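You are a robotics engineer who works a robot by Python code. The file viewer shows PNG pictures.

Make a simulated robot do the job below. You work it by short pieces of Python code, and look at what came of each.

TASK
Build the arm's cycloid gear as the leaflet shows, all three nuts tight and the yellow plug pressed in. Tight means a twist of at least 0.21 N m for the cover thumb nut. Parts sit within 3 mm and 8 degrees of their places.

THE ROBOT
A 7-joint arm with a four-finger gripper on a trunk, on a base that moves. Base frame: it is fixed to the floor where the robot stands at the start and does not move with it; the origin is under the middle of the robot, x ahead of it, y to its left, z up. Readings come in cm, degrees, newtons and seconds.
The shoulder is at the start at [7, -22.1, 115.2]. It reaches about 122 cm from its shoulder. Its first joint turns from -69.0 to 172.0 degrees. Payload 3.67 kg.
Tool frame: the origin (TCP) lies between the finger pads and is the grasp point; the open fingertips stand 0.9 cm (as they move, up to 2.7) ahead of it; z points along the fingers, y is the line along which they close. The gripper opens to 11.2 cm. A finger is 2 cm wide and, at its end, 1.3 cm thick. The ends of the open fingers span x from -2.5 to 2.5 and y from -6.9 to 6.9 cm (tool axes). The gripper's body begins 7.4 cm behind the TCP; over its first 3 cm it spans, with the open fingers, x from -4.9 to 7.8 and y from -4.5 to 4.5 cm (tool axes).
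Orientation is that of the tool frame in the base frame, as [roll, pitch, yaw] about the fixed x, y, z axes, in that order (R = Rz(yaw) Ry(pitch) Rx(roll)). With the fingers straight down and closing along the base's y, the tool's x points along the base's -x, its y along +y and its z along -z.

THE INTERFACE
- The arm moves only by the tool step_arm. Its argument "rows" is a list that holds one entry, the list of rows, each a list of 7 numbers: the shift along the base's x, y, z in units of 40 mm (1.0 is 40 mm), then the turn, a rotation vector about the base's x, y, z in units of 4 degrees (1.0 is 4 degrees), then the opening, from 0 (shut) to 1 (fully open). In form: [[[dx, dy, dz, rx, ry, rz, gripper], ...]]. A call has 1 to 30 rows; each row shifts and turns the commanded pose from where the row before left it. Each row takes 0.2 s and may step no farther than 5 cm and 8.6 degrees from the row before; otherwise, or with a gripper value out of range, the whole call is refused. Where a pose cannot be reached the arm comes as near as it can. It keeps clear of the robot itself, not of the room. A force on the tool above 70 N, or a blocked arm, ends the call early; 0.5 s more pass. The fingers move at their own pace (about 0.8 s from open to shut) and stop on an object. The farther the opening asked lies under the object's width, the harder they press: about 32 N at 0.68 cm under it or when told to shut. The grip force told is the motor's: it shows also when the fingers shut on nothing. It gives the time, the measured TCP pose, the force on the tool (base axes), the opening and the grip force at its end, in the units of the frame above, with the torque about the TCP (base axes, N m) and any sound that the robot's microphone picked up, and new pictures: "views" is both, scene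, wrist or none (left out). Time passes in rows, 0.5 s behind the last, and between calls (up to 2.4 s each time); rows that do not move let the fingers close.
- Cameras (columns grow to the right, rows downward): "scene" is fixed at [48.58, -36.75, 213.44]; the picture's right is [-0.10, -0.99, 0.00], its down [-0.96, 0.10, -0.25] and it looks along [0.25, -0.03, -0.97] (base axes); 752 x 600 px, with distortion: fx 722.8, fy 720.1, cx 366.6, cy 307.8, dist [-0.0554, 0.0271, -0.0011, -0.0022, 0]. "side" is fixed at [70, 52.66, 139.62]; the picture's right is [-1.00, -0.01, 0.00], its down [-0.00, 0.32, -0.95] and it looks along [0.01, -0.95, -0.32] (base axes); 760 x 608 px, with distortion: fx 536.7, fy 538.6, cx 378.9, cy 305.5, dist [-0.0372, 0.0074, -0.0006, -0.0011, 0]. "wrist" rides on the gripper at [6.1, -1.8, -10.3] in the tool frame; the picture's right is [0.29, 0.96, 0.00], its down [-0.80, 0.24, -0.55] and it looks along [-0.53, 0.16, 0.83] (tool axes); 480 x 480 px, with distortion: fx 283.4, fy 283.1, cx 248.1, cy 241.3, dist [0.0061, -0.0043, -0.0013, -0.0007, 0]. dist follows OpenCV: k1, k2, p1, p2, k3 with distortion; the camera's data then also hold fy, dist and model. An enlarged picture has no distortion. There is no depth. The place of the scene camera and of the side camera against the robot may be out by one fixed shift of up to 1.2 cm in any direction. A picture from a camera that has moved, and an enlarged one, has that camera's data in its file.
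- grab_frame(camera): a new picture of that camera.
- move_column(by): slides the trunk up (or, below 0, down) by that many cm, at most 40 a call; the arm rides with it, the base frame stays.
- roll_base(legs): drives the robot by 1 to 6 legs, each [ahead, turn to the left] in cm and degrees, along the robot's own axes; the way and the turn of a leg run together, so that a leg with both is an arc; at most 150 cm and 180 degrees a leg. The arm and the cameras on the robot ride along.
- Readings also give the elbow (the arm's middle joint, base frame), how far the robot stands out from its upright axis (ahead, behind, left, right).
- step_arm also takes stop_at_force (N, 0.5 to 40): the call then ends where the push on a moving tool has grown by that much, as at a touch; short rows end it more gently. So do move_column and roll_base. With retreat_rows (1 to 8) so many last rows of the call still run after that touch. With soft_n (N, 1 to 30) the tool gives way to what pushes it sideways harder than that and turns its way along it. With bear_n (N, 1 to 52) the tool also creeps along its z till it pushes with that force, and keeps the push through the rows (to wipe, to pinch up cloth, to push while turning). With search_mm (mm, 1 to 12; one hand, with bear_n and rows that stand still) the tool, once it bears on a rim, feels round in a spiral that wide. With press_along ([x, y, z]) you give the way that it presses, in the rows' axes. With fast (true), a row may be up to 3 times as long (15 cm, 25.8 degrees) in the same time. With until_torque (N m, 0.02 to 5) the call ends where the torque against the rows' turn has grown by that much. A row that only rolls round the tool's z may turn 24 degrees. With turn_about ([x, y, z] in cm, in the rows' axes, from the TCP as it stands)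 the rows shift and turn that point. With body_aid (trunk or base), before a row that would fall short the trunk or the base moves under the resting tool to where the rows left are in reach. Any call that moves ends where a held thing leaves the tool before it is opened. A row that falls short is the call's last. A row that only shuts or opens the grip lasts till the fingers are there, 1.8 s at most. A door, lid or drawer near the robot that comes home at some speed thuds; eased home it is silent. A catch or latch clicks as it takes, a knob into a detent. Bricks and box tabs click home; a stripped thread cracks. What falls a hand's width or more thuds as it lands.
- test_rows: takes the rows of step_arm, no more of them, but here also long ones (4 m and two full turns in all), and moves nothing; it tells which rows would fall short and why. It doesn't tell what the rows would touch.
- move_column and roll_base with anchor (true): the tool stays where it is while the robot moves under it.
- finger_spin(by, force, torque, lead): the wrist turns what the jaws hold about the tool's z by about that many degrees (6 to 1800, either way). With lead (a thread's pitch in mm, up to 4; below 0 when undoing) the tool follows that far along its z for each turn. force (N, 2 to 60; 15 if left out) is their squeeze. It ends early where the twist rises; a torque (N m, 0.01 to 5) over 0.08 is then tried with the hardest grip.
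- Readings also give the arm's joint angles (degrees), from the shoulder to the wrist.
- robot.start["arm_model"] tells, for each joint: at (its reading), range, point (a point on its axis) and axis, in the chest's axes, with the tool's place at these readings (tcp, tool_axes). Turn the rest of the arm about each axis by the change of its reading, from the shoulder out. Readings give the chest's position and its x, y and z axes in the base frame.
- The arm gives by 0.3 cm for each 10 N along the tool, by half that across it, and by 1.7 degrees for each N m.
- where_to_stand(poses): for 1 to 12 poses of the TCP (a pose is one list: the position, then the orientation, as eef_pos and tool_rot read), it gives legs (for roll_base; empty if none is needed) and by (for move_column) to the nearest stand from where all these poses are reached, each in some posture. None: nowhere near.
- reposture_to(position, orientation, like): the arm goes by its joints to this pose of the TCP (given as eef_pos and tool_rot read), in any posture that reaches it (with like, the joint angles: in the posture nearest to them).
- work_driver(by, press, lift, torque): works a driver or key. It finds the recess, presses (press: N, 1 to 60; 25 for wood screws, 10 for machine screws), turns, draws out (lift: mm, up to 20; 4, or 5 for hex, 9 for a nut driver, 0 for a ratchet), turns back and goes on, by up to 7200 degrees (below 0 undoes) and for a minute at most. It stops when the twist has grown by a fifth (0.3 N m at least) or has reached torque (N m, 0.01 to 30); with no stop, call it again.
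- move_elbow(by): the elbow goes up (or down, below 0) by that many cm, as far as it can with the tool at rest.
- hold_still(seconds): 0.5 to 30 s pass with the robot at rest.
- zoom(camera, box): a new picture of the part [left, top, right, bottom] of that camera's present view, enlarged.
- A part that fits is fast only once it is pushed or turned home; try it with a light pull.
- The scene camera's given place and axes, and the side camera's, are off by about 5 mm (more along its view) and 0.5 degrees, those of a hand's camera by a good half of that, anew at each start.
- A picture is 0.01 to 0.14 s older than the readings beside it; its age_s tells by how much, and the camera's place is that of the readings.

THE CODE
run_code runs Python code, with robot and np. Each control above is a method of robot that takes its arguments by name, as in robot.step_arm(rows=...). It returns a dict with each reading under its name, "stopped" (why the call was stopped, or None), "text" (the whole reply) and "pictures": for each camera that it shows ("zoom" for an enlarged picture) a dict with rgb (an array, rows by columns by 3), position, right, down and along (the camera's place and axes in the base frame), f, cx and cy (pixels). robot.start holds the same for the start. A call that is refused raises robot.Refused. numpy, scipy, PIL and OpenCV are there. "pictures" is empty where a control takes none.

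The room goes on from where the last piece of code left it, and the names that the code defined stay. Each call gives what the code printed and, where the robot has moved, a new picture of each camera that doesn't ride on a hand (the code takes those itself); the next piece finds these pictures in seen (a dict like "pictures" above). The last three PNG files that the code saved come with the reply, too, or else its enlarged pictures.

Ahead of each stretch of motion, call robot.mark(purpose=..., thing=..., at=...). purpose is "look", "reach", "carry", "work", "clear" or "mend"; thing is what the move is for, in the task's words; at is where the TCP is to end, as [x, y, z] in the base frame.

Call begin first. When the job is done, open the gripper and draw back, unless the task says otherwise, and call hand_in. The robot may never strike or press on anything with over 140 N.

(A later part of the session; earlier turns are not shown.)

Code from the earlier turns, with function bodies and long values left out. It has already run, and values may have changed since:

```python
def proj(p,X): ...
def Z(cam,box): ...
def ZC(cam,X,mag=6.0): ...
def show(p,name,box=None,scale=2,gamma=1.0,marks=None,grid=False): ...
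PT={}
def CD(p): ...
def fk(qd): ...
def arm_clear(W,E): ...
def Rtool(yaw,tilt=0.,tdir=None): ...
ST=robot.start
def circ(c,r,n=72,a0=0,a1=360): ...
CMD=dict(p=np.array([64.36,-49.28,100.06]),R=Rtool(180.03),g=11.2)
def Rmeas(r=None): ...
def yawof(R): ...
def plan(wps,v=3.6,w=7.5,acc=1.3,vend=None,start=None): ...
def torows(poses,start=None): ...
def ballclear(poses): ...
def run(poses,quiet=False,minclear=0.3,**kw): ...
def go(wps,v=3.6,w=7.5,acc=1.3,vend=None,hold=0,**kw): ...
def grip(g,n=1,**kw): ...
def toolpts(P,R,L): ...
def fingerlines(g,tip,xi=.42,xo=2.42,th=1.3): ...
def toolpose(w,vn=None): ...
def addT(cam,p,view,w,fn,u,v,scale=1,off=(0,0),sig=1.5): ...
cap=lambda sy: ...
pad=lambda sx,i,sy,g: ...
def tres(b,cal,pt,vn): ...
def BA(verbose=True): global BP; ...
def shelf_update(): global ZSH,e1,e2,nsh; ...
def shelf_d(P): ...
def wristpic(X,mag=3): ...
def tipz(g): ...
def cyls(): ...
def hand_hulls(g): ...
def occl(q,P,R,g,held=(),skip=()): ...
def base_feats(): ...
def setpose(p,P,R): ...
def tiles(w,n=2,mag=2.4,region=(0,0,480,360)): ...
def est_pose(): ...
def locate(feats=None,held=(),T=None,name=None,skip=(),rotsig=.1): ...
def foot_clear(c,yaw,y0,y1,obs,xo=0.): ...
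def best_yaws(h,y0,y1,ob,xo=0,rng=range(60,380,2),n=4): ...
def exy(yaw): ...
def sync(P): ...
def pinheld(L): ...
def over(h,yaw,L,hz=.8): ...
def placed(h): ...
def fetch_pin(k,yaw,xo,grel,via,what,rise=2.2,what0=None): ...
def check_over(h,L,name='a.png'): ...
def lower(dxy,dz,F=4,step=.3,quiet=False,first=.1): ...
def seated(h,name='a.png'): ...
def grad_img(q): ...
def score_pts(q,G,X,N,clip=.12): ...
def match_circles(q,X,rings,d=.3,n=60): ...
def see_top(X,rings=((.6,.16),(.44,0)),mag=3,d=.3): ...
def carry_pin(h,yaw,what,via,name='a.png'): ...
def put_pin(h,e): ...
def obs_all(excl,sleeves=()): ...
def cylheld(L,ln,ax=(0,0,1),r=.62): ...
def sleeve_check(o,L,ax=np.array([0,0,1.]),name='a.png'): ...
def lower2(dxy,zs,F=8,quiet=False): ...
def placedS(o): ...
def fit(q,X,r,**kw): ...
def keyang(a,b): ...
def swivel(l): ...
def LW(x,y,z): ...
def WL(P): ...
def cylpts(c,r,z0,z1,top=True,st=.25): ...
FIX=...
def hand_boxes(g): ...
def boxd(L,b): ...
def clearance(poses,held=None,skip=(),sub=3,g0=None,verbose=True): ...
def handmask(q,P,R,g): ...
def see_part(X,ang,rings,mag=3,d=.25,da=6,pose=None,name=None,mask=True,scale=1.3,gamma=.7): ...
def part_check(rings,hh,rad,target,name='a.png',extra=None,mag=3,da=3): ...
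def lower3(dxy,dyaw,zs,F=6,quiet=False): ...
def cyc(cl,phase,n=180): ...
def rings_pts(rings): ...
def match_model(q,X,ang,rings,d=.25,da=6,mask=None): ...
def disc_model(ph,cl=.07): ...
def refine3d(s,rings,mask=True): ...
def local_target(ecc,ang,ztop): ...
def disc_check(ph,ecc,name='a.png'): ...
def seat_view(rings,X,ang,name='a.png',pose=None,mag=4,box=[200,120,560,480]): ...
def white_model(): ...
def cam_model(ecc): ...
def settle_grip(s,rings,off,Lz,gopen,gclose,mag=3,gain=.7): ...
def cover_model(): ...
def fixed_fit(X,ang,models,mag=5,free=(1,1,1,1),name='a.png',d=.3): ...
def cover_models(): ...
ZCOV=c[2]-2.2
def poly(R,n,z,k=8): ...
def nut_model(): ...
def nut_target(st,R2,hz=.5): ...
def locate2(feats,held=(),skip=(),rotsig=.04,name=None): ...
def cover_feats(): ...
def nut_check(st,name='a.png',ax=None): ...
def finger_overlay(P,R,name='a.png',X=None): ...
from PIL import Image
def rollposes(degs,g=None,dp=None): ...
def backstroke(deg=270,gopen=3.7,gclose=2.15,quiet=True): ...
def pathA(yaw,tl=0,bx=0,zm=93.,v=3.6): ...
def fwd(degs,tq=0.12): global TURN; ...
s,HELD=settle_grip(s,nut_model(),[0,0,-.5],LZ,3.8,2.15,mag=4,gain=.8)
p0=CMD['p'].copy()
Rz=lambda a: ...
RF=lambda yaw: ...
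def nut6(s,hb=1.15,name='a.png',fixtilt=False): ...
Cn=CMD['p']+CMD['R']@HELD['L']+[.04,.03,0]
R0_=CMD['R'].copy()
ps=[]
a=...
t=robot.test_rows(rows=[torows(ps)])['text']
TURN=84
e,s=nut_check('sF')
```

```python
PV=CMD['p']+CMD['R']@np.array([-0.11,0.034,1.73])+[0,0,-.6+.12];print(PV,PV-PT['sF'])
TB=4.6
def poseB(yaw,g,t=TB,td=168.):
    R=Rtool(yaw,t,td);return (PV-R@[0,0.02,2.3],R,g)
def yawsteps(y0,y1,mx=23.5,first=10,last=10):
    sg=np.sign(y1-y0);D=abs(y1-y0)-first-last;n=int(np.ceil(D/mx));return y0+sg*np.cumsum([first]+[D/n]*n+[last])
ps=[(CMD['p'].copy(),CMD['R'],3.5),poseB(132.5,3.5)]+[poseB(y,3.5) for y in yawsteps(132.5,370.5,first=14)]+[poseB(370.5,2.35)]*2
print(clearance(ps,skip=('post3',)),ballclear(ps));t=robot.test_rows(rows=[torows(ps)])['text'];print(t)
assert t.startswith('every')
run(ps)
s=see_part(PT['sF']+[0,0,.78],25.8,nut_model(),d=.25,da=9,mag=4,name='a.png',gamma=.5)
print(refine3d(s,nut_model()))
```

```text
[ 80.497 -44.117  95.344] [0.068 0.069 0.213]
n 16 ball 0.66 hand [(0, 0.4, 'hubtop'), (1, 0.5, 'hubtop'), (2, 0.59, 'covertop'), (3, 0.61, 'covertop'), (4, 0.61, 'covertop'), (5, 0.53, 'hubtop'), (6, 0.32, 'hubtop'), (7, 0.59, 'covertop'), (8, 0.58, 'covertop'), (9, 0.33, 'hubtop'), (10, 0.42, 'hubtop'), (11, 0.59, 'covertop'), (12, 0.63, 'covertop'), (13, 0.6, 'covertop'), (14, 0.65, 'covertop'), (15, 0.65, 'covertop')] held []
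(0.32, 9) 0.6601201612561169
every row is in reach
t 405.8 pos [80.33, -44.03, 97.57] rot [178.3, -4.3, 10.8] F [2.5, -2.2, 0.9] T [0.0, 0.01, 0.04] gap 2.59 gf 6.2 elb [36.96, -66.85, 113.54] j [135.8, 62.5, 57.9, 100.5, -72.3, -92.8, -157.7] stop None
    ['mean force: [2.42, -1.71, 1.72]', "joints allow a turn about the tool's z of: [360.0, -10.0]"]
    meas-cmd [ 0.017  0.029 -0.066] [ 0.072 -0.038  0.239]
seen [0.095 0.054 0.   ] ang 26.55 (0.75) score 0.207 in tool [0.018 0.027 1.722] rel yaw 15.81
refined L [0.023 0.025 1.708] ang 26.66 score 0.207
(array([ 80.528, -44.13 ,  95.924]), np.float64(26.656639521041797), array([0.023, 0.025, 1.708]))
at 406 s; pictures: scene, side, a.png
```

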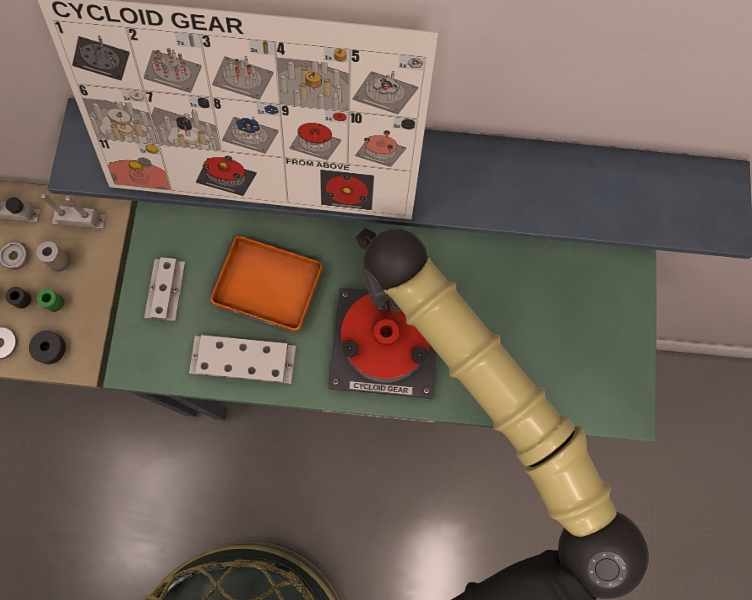

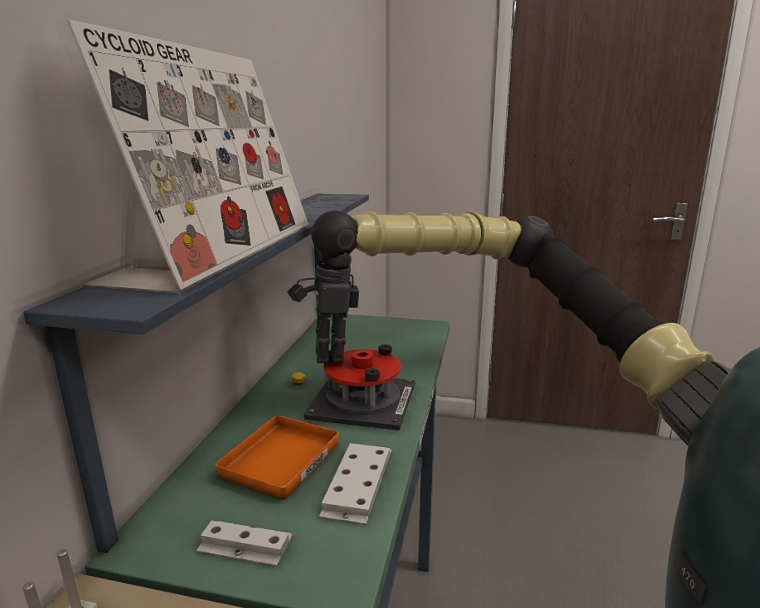

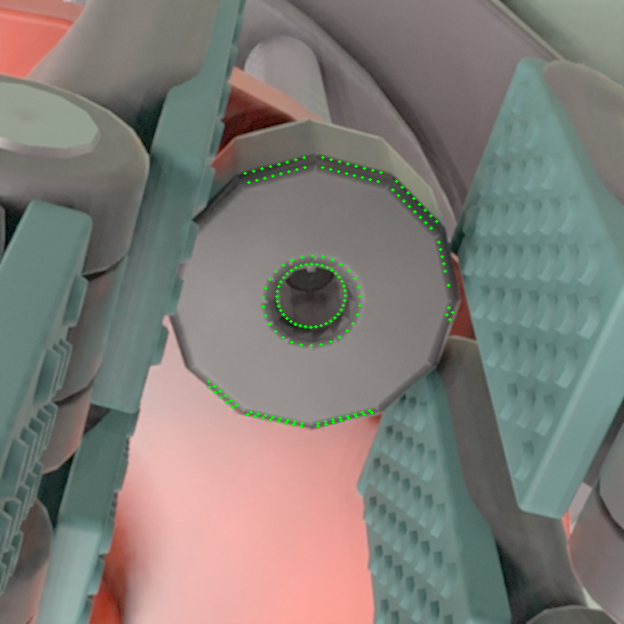

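```python
PV=PV+[.03,-.02,0]
def fwdB(y0,y1,g=2.35,mx=19,tq=.15):
    global TURN
    r=run([poseB(y,g) for y in yawsteps(y0,y1,mx)],until_torque=tq)
    y=yawof(CMD['R']);d=(y0-y)%360;TURN+=d;print('turned',d,'total',TURN);return r
r=fwdB(370.5,70.5)
print('arm',arm_clear(CMD['p']-22.15*CMD['R'][:,2],np.array(ST['elbow'])))
s=see_part(PT['sF']+[0,0,.70],25.8,nut_model(),d=.25,da=12,mag=4,name=None,gamma=.5)
c,Rn=nut6(s,1.18,None)
Sd=ZC('side',PT['sF']+[0,0,0])
Image.fromarray(np.hstack([show(s['W'],None,scale=1.5,gamma=.55,marks=proj(s['q'],s['Y'][::2])),show(Sd,None,box=[260,180,500,420],scale=3,gamma=.55)])).save('a.png')
```

```text
t 409.6 pos [80.39, -44.18, 97.39] rot [175.8, -0.7, 70.7] F [2.6, 2.5, 0.2] T [0.04, 0.05, -0.01] gap 2.59 gf 9.7 elb [34.44, -61.86, 124.43] j [154.4, 51.5, 28.5, 100.3, -59.1, -78.4, 135.5] stop None
    ["joints allow a turn about the tool's z of: [110.0, -310.0]"]
    meas-cmd [ 0.062 -0.088 -0.245] [0.214 0.307 0.18 ]
turned 299.97611530010954 total 383.97611530010954
arm 0.6662831386243546
seen [0.135 0.11  0.   ] ang 25.80 (0.00) score 0.170 in tool [0.027 0.046 1.61 ] rel yaw -44.96
0.171 [ 80.568 -44.087  95.809] tilt [-0.628  1.318] bottom [ 80.531 -44.105  94.21 ] L [0.018 0.053 1.631]
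0.169 [ 80.563 -44.052  95.884] tilt [-0.662 -0.426] bottom [ 80.575 -44.071  94.284] L [0.051 0.042 1.556]
0.167 [ 80.582 -44.117  95.769] tilt [-2.161  0.08 ] bottom [ 80.58  -44.177  94.17 ] L [-0.006  0.073  1.673]
0.166 [ 80.614 -44.144  95.8  ] tilt [0.867 2.86 ] bottom [ 80.534 -44.12   94.202] L [-0.021  0.114  1.645]
at 410 s; pictures: scene, side, a.png
```

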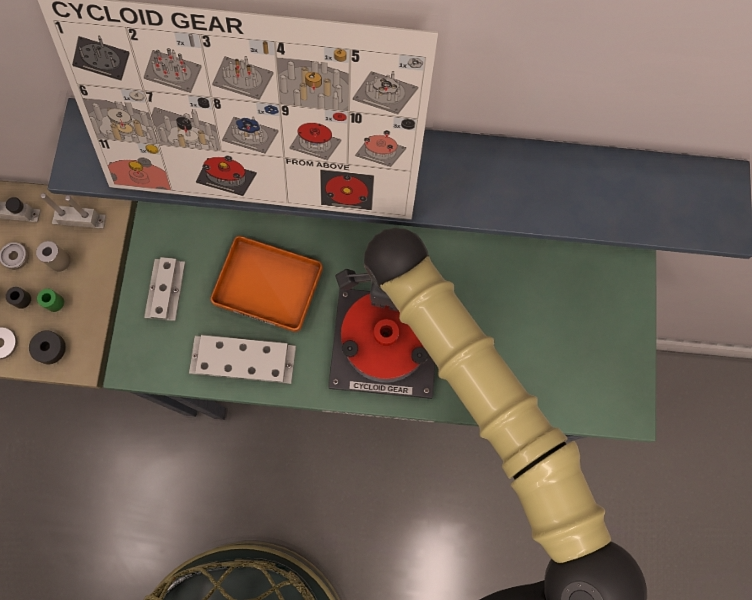

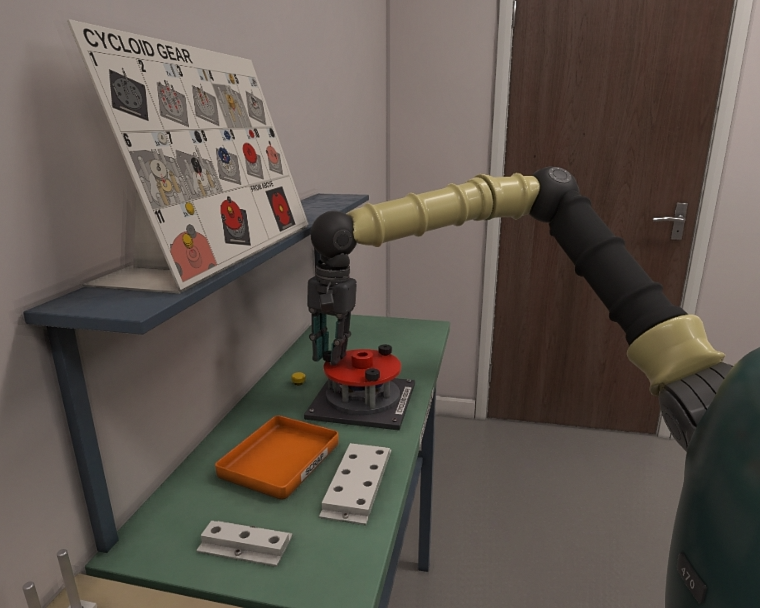

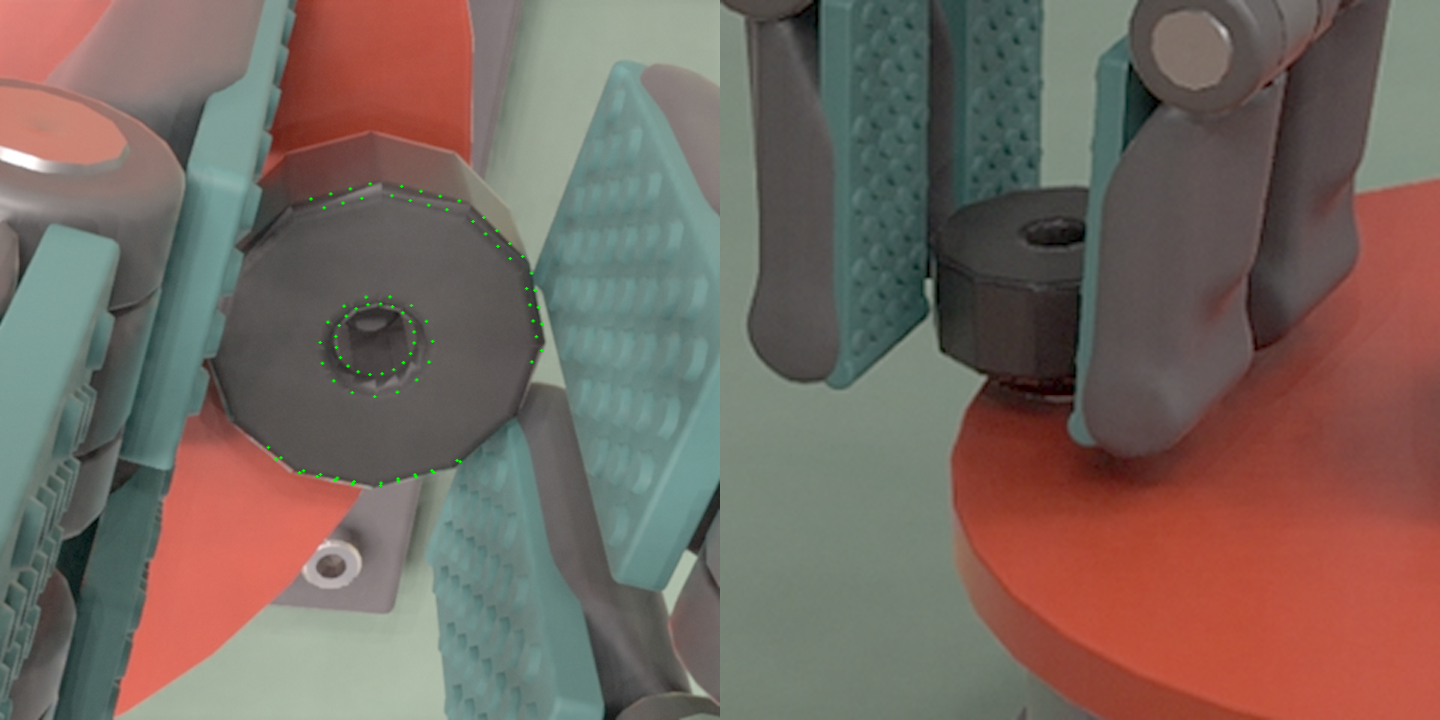

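```python
PV=PV+[.02,0,0]
def backB(y0,y1,gc=2.35):
    ps=[poseB(y0,3.5)]+[poseB(y,3.5) for y in yawsteps(y0,y1)]+[poseB(y1,gc)]*2
    return run(ps)
for k in range(2):
    backB(70.5,370.5);r=fwdB(370.5,70.5)
    if r['stopped']: break
s=see_part(PT['sF']+[0,0,.56],25.8,nut_model(),d=.25,da=12,mag=4,name=None,gamma=.5)
Sd=ZC('side',PT['sF']+[0,0,0])
Image.fromarray(np.hstack([show(s['W'],None,scale=1.5,gamma=.55,marks=proj(s['q'],s['Y'][::2])),show(Sd,None,box=[260,180,500,420],scale=3,gamma=.55)])).save('a.png')
```

```text
t 414.1 pos [80.25, -44.13, 97.7] rot [178.4, -4.1, 10.6] F [-0.1, -2.2, -0.3] T [0.01, 0.04, 0.01] gap 2.57 gf 6.1 elb [37.0, -66.89, 112.92] j [135.5, 62.5, 58.6, 100.3, -72.3, -93.3, -157.6] stop None
    ['mean force: [-0.2, -1.01, -0.23]', "joints allow a turn about the tool's z of: [360.0, -10.0]"]
    meas-cmd [-0.113 -0.051  0.064] [0.133 0.177 0.046]
t 418.0 pos [80.4, -44.08, 97.48] rot [175.8, -0.8, 70.6] F [-0.9, 2.1, 0.0] T [0.05, 0.01, 0.03] gap 2.61 gf 9.2 elb [34.26, -61.96, 124.33] j [154.3, 51.8, 28.9, 100.4, -59.5, -78.4, 135.8] stop None
    ["joints allow a turn about the tool's z of: [110.0, -310.0]"]
    meas-cmd [ 0.052  0.012 -0.155] [0.309 0.274 0.081]
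turned 299.97611530010954 total 683.9522306002191
t 422.4 pos [80.41, -44.08, 97.51] rot [178.6, -4.3, 10.8] F [-2.3, -1.2, 0.7] T [0.02, 0.03, 0.01] gap 2.61 gf 8.5 elb [36.88, -66.98, 113.25] j [135.3, 62.7, 58.7, 100.4, -72.3, -92.9, -157.7] stop None
    ['mean force: [-2.31, -1.8, 0.38]', "joints allow a turn about the tool's z of: [360.0, -10.0]"]
    meas-cmd [ 0.047 -0.001 -0.126] [0.366 0.017 0.262]
t 426.3 pos [80.39, -44.07, 97.48] rot [175.5, -0.7, 70.6] F [2.2, -1.7, -0.7] T [-0.04, 0.03, -0.01] gap 2.61 gf 9.1 elb [34.33, -61.97, 123.95] j [154.1, 52.1, 29.4, 100.4, -60.0, -78.9, 136.2] stop None
    ["joints allow a turn about the tool's z of: [110.0, -310.0]"]
    meas-cmd [ 0.042  0.022 -0.155] [0.115 0.024 0.077]
turned 299.97611530010954 total 983.9283459003286
seen [0.124 0.15  0.   ] ang 24.20 (-1.60) score 0.170 in tool [0.041 0.034 1.732] rel yaw -46.37
at 426 s; pictures: scene, side, a.png
```

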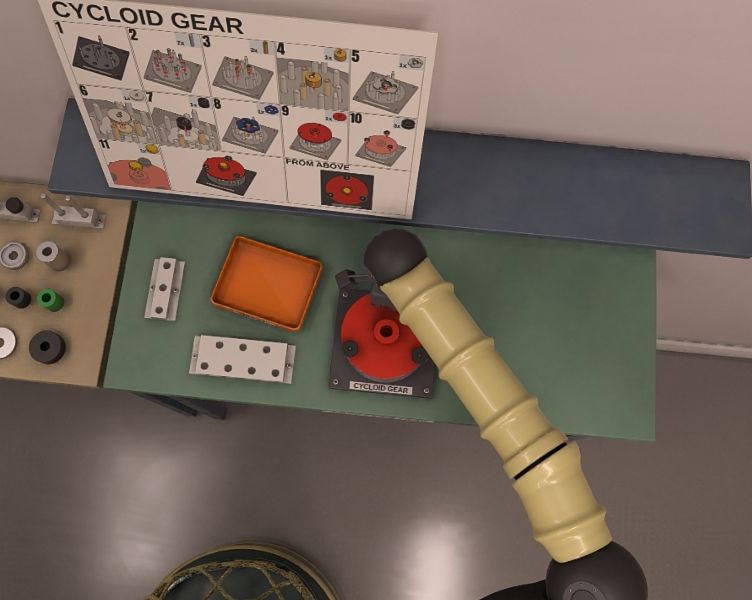

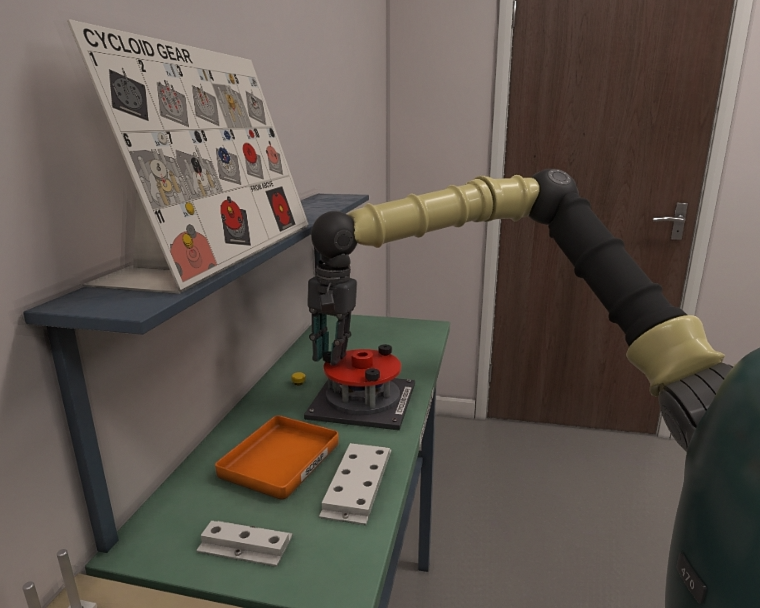

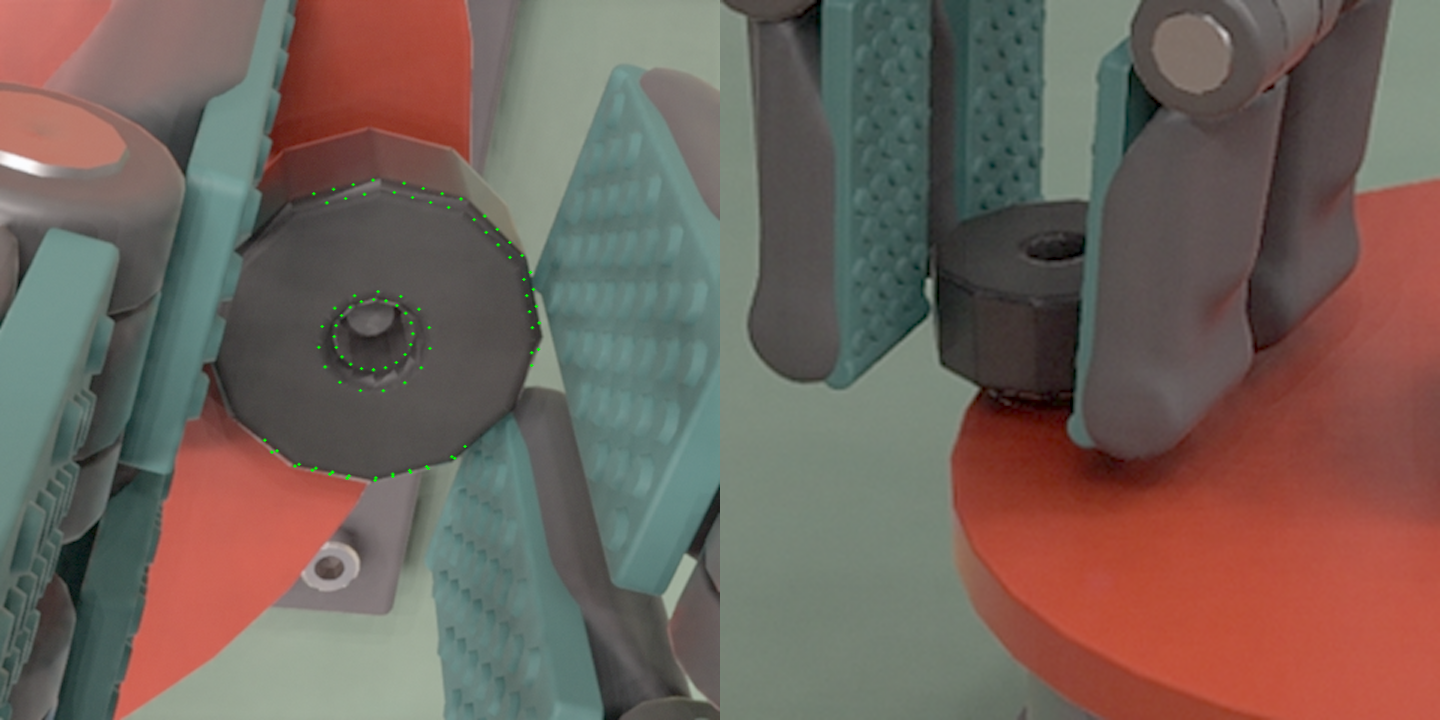

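```python
backB(70.5,280.5,2.27)
r=fwdB(280.5,130,g=2.27,mx=11,tq=.1)
print(ballclear([(CMD['p'],CMD['R'],2)]))
Sd=ZC('side',PT['sF']+[0,0,0]);Wz=robot.grab_frame(camera='wrist')['pictures']['wrist']
Image.fromarray(np.hstack([show(Wz,None,scale=1.5,gamma=.6),show(Sd,None,box=[260,180,500,420],scale=3,gamma=.55)])).save('a.png')
```

```text
t 430.0 pos [80.37, -44.14, 97.65] rot [-175.7, -1.8, -79.5] F [-4.4, -1.1, -0.4] T [-0.04, 0.11, 0.04] gap 2.57 gf 12.0 elb [36.09, -66.19, 115.48] j [140.3, 60.9, 51.8, 100.4, -70.2, -90.3, -68.5] stop None
    ['mean force: [-3.1, -0.06, -0.03]', "joints allow a turn about the tool's z of: [320.0, -100.0]"]
    meas-cmd [-0.016 -0.045  0.012] [-0.032 -0.055  0.067]
t 432.7 pos [80.27, -44.01, 97.64] rot [-179.1, 4.6, 174.4] F [-1.8, -1.5, 0.0] T [-0.01, 0.04, -0.04] gap 2.57 gf 11.7 elb [35.59, -65.15, 118.78] j [146.6, 57.8, 42.2, 100.5, -66.7, -86.1, 36.1] stop stopped in row 12: the torque grew by the amount asked; the commanded pose is now the measured one
    ["joints allow a turn about the tool's z of: [210.0, -210.0]", 'stopped in row 12: the torque grew by the amount asked; the commanded pose is now the measured one']
turned 106.1 total 1090.0283459003285
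0.7665535738608362
at 433 s; pictures: scene, side, a.png
```

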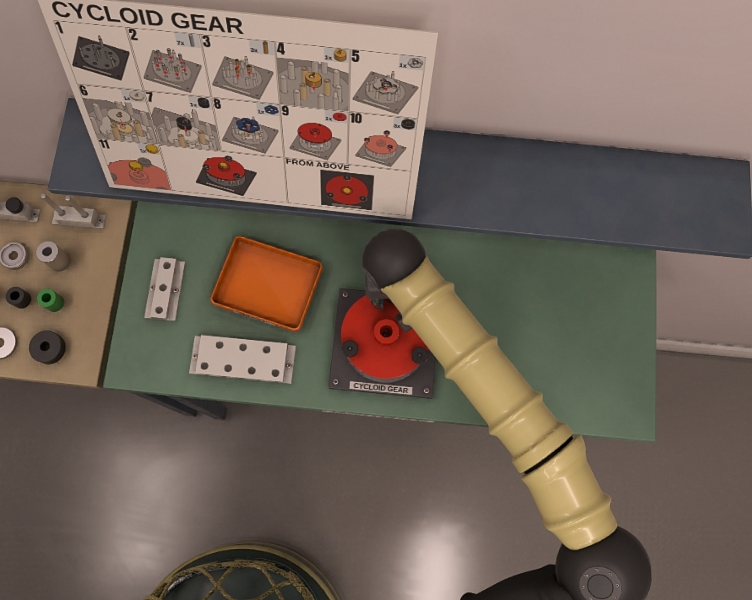

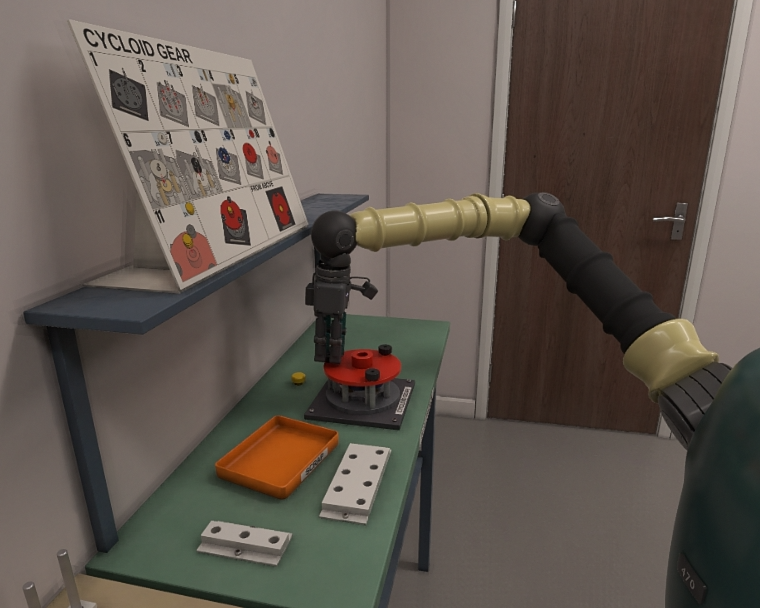

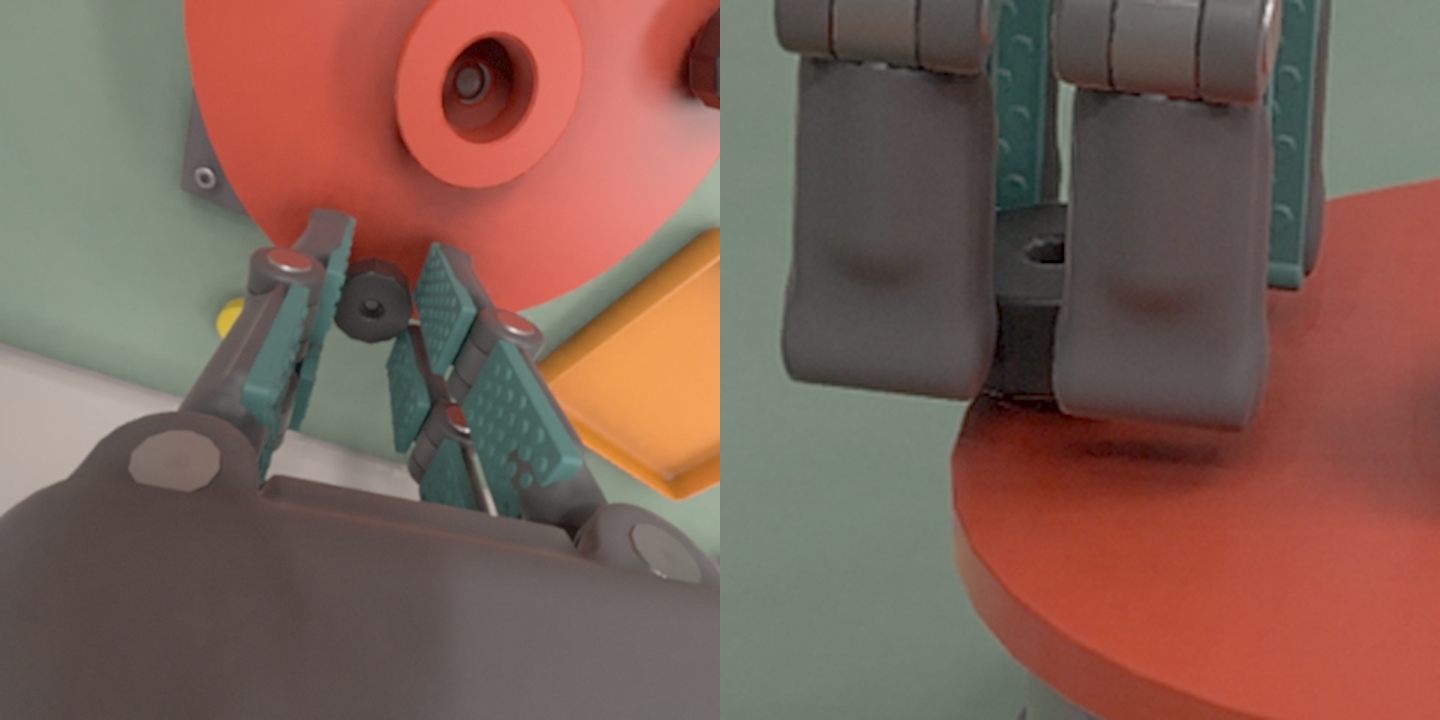

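```python
Lp=np.array([0,0.02,2.3]);Cn=CMD['p']+CMD['R']@Lp+[-.02,-.01,0];R0_=CMD['R'].copy();ps=[];a=0
for d in [0]+[2.75]*8+[0,0]:
    a-=d;R=Rz(a)@R0_;ps.append((Cn-R@Lp,R,1.7))
print(ballclear(ps))
r=run(ps,until_torque=.6)
print(yawof(CMD['R']))
# plug and hub, from the fixed cameras
Pg=PT['plug'];S1=ZC('scene',Pg);S2=ZC('side',Pg-[0,0,1])
Image.fromarray(np.hstack([show(S1,None,box=[256,180,496,420],scale=3,gamma=.9),show(S2,None,box=[260,180,500,420],scale=3,gamma=.9)])).save('a.png')
```

```text
0.5834631657399934
t 436.9 pos [80.3, -43.96, 97.64] rot [-179.3, 4.3, 152.9] F [3.2, -1.6, 0.1] T [0.18, -0.15, 0.22] gap 2.57 gf 30.1 elb [35.85, -63.71, 120.59] j [147.9, 56.0, 39.5, 100.4, -65.9, -85.5, 57.2] stop None
    ['mean force: [2.29, -2.18, 0.04]', "joints allow a turn about the tool's z of: [190.0, -230.0]"]
    meas-cmd [ 0.024 -0.006  0.   ] [0.315 0.175 0.516]
152.4
at 437 s; pictures: scene, side, a.png
```

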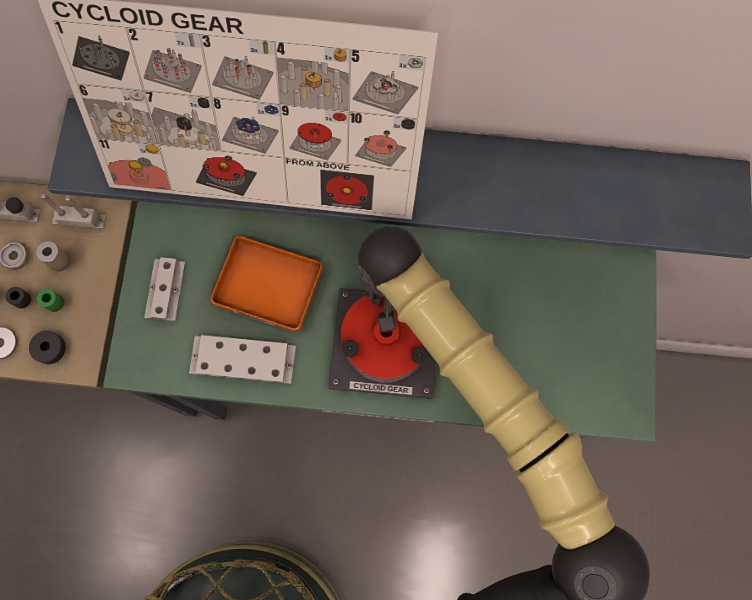

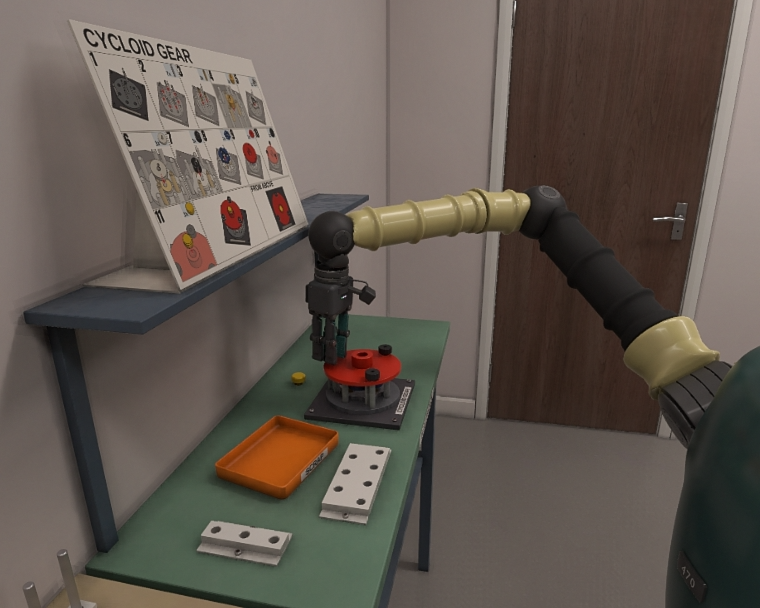

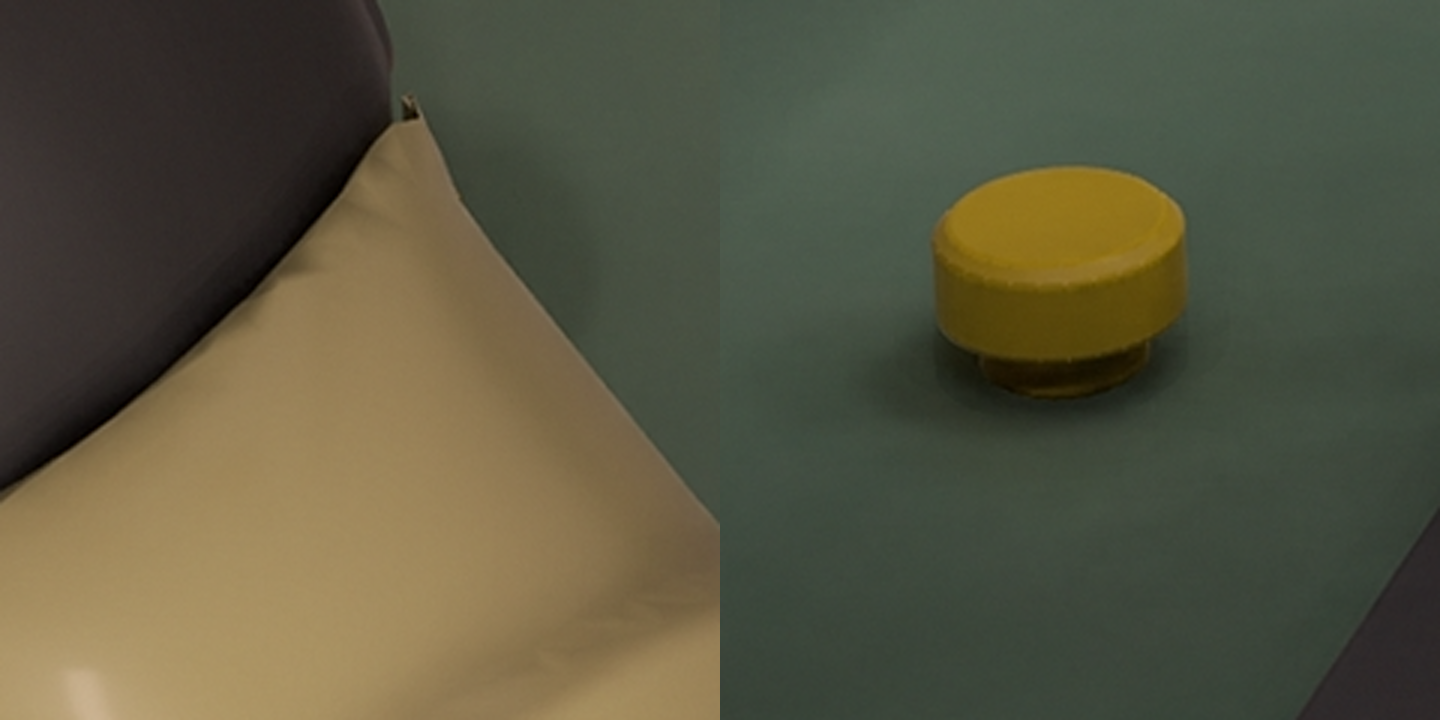

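```python
s=see_part(PT['sF']+[0,0,.56],152.9-255+120,nut_model(),d=.25,da=12,mag=4,name=None,gamma=.5)
r=run(rollposes([1.7]*3+[0,0]))
s=see_part(PT['sF']+[0,0,.56],147.9-255+120,nut_model(),d=.25,da=12,mag=4,name='a.png',gamma=.5)
```

```text
seen [0.04  0.161 0.   ] ang 18.90 (1.00) score 0.167 in tool [-0.026  0.016  1.926] rel yaw -134.12
t 438.0 pos [80.3, -43.96, 97.64] rot [-179.6, 4.4, 148.2] F [3.9, -2.4, 0.7] T [0.12, -0.08, 0.37] gap 2.57 gf 30.0 elb [35.64, -63.93, 120.44] j [148.4, 55.7, 38.7, 100.4, -65.5, -85.1, 61.7] stop None
    ['mean force: [2.85, -1.81, -0.07]', "joints allow a turn about the tool's z of: [180.0, -240.0]"]
    meas-cmd [ 0.024 -0.006  0.   ] [0.213 0.175 0.923]
seen [0.02  0.164 0.   ] ang 15.30 (2.40) score 0.168 in tool [-0.031  0.008  1.934] rel yaw -133.11
at 438 s; pictures: scene, side, a.png
```

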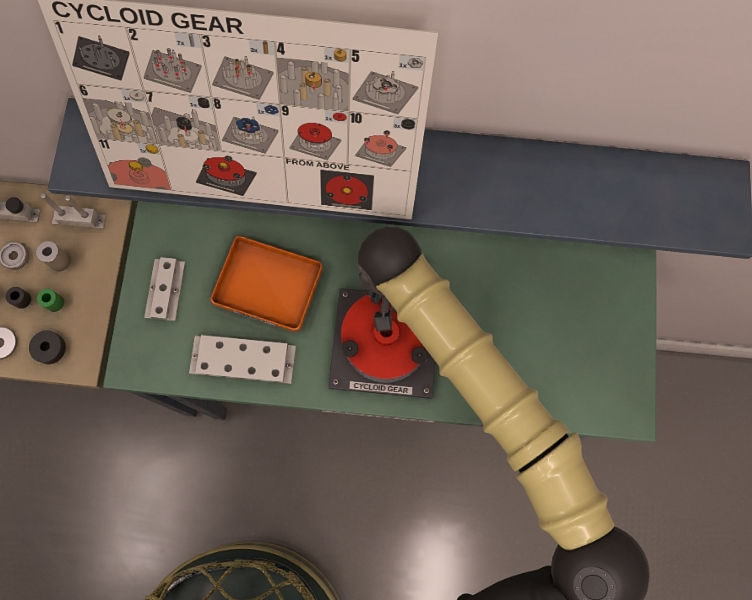

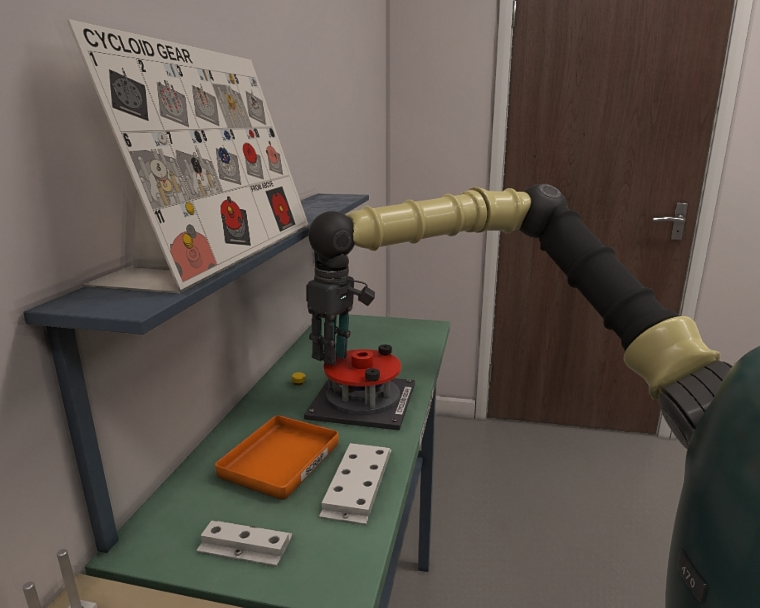

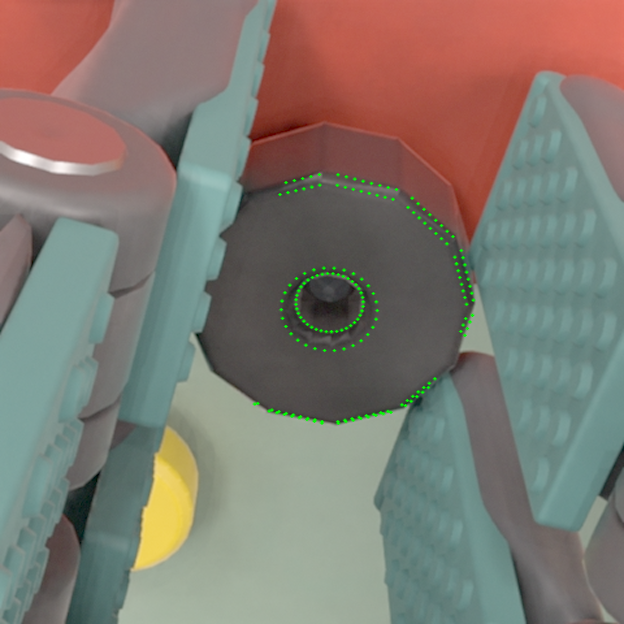

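```python
FIX['nutF']=cylpts(PT['sF'][:2],1.4,ZCOV,ZCOV+1.6,True)
Pg=np.array([87.965,-50.44,87.82]);PT['plug']=Pg
S2=ZC('side',Pg-[0,0,1]);qd=CD(S2)
Y=np.vstack([circ(Pg,1.36,40),circ(Pg-[0,0,.14],1.5,40),circ(Pg-[0,0,1.2],1.5,40),circ(Pg-[0,0,1.8],1.03,30),circ(Pg-[0,0,1.92],.92,30)])
lf=Z('scene',[100,135,180,199])
Image.fromarray(np.hstack([show(S2,None,box=[300,220,460,380],scale=4.5,gamma=.6,marks=proj(qd,Y)),show(lf,None,box=[0,0,750,600],scale=1.2)])).save('a.png')
p0=CMD['p'].copy();RP=Rtool(125);HP=Pg+[0,0,3.2]
ps=[(p0,CMD['R'],3.6)]+plan([(p0+[-.1,0,2.2],None,3.9),(LW(6.0,-4,100.3),Rtool(145,5,168),4.3),(LW(5.6,-11.5,96.5),Rtool(140,5,168),4.3),(LW(8.5,-12,91.6),Rtool(134,4,168),4.3),(LW(13,-8,91.1),Rtool(128,1,168),4.3),(HP,RP,4.3)],v=3.2,vend=.6)
clearance(ps);print([round(float(ballclear([p])),2) for p in ps]);print(robot.test_rows(rows=[torows(ps)])['text'])
```

```text
Traceback (most recent call last):
  File "code131", line 6, in <module>
    Image.fromarray(np.hstack([show(S2,None,box=[300,220,460,380],scale=4.5,gamma=.6,marks=proj(qd,Y)),show(lf,None,box=[0,0,750,600],scale=1.2)])).save('a.png')
                    ~~~~~~~~~^^^^^^^^^^^^^^^^^^^^^^^^^^^^^^^^^^^^^^^^^^^^^^^^^^^^^^^^^^^^^^^^^^^^^^^^^^^^^^^^^^^^^^^^^^^^^^^^^^^^^^^^^^^^^^^^^^^^^
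ValueError: all the input array dimensions except for the concatenation axis must match exactly, but along dimension 0, the array at index 0 has size 720 and the array at index 1 has size 719
at 438 s; pictures: 986_zoom.png, 987_zoom.png
```

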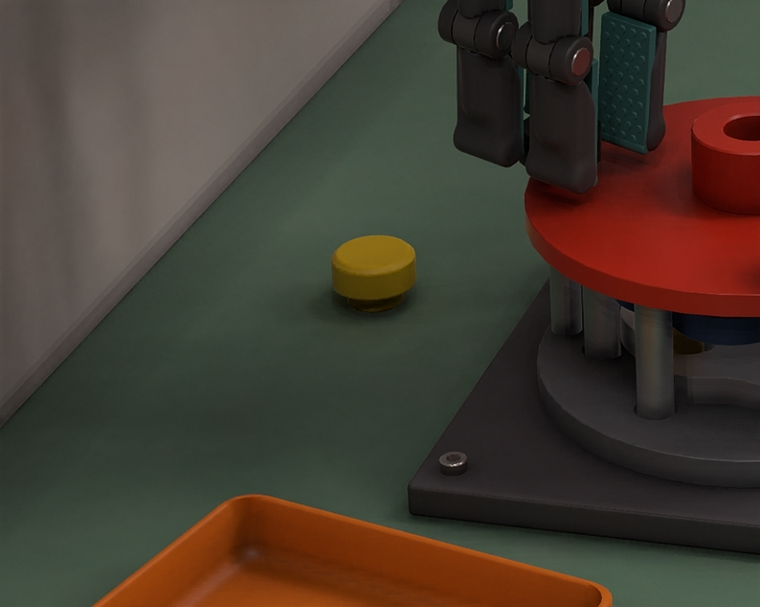

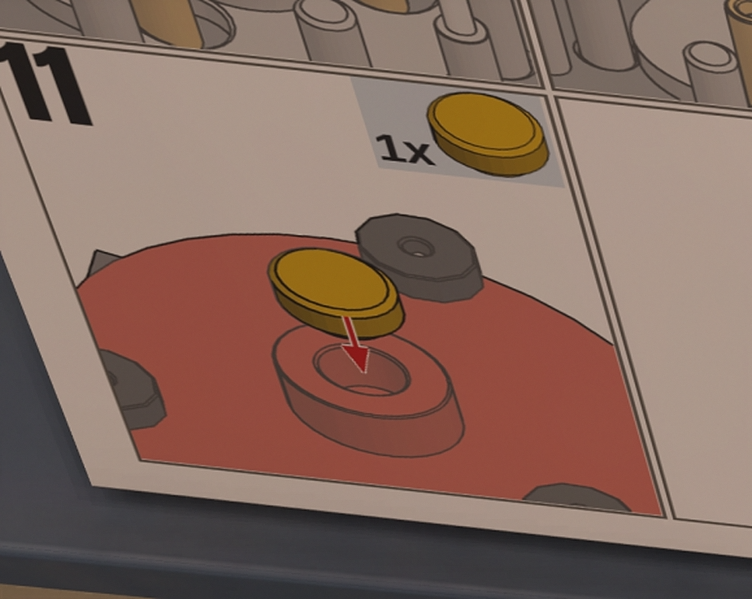

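```python
show(S2,'a.png',box=[300,220,460,380],scale=5,gamma=.6,marks=proj(qd,Y))
p0=CMD['p'].copy();RP=Rtool(125);HP=Pg+[0,0,3.2]
ps=[(p0,CMD['R'],3.6)]+plan([(p0+[-.1,0,2.2],None,3.9),(LW(6.0,-4,100.3),Rtool(145,5,168),4.3),(LW(5.6,-11.5,96.5),Rtool(140,5,168),4.3),(LW(8.5,-12,91.6),Rtool(134,4,168),4.3),(LW(13,-8,91.1),Rtool(128,1,168),4.3),(HP,RP,4.3)],v=3.2,vend=.6)
clearance(ps);print([round(float(ballclear([p])),2) for p in ps]);print(robot.test_rows(rows=[torows(ps)])['text'])
for p in ps: print(WL(p[0]))
```

```text
n 14 ball 0.58 hand [(0, 0.35, 'nutF'), (1, 0.51, 'nutF'), (10, 0.58, 'plug'), (11, 0.52, 'plug'), (12, 0.51, 'plug'), (13, 0.62, 'plug')] held []
[0.58, 0.67, 1.16, 1.7, 1.77, 1.84, 1.74, 1.46, 1.29, 0.97, 1.07, 1.12, 1.14, 1.14]
every row is in reach
[ 6.502  0.196 97.64 ]
[ 6.468  0.188 99.146]
[  6.278  -0.607 100.091]
[  5.991  -4.115 100.299]
[ 5.748 -7.225 99.582]
[  5.569 -10.122  97.99 ]
[  5.674 -11.651  96.109]
[  7.063 -12.092  93.048]
[  8.972 -11.823  91.496]
[11.247 -9.924 91.21 ]
[13.223 -7.741 91.09 ]
[14.404 -6.153 91.039]
[15.082 -5.059 91.022]
[15.36 -4.57 91.02]
at 438 s; pictures: scene, side, a.png
```

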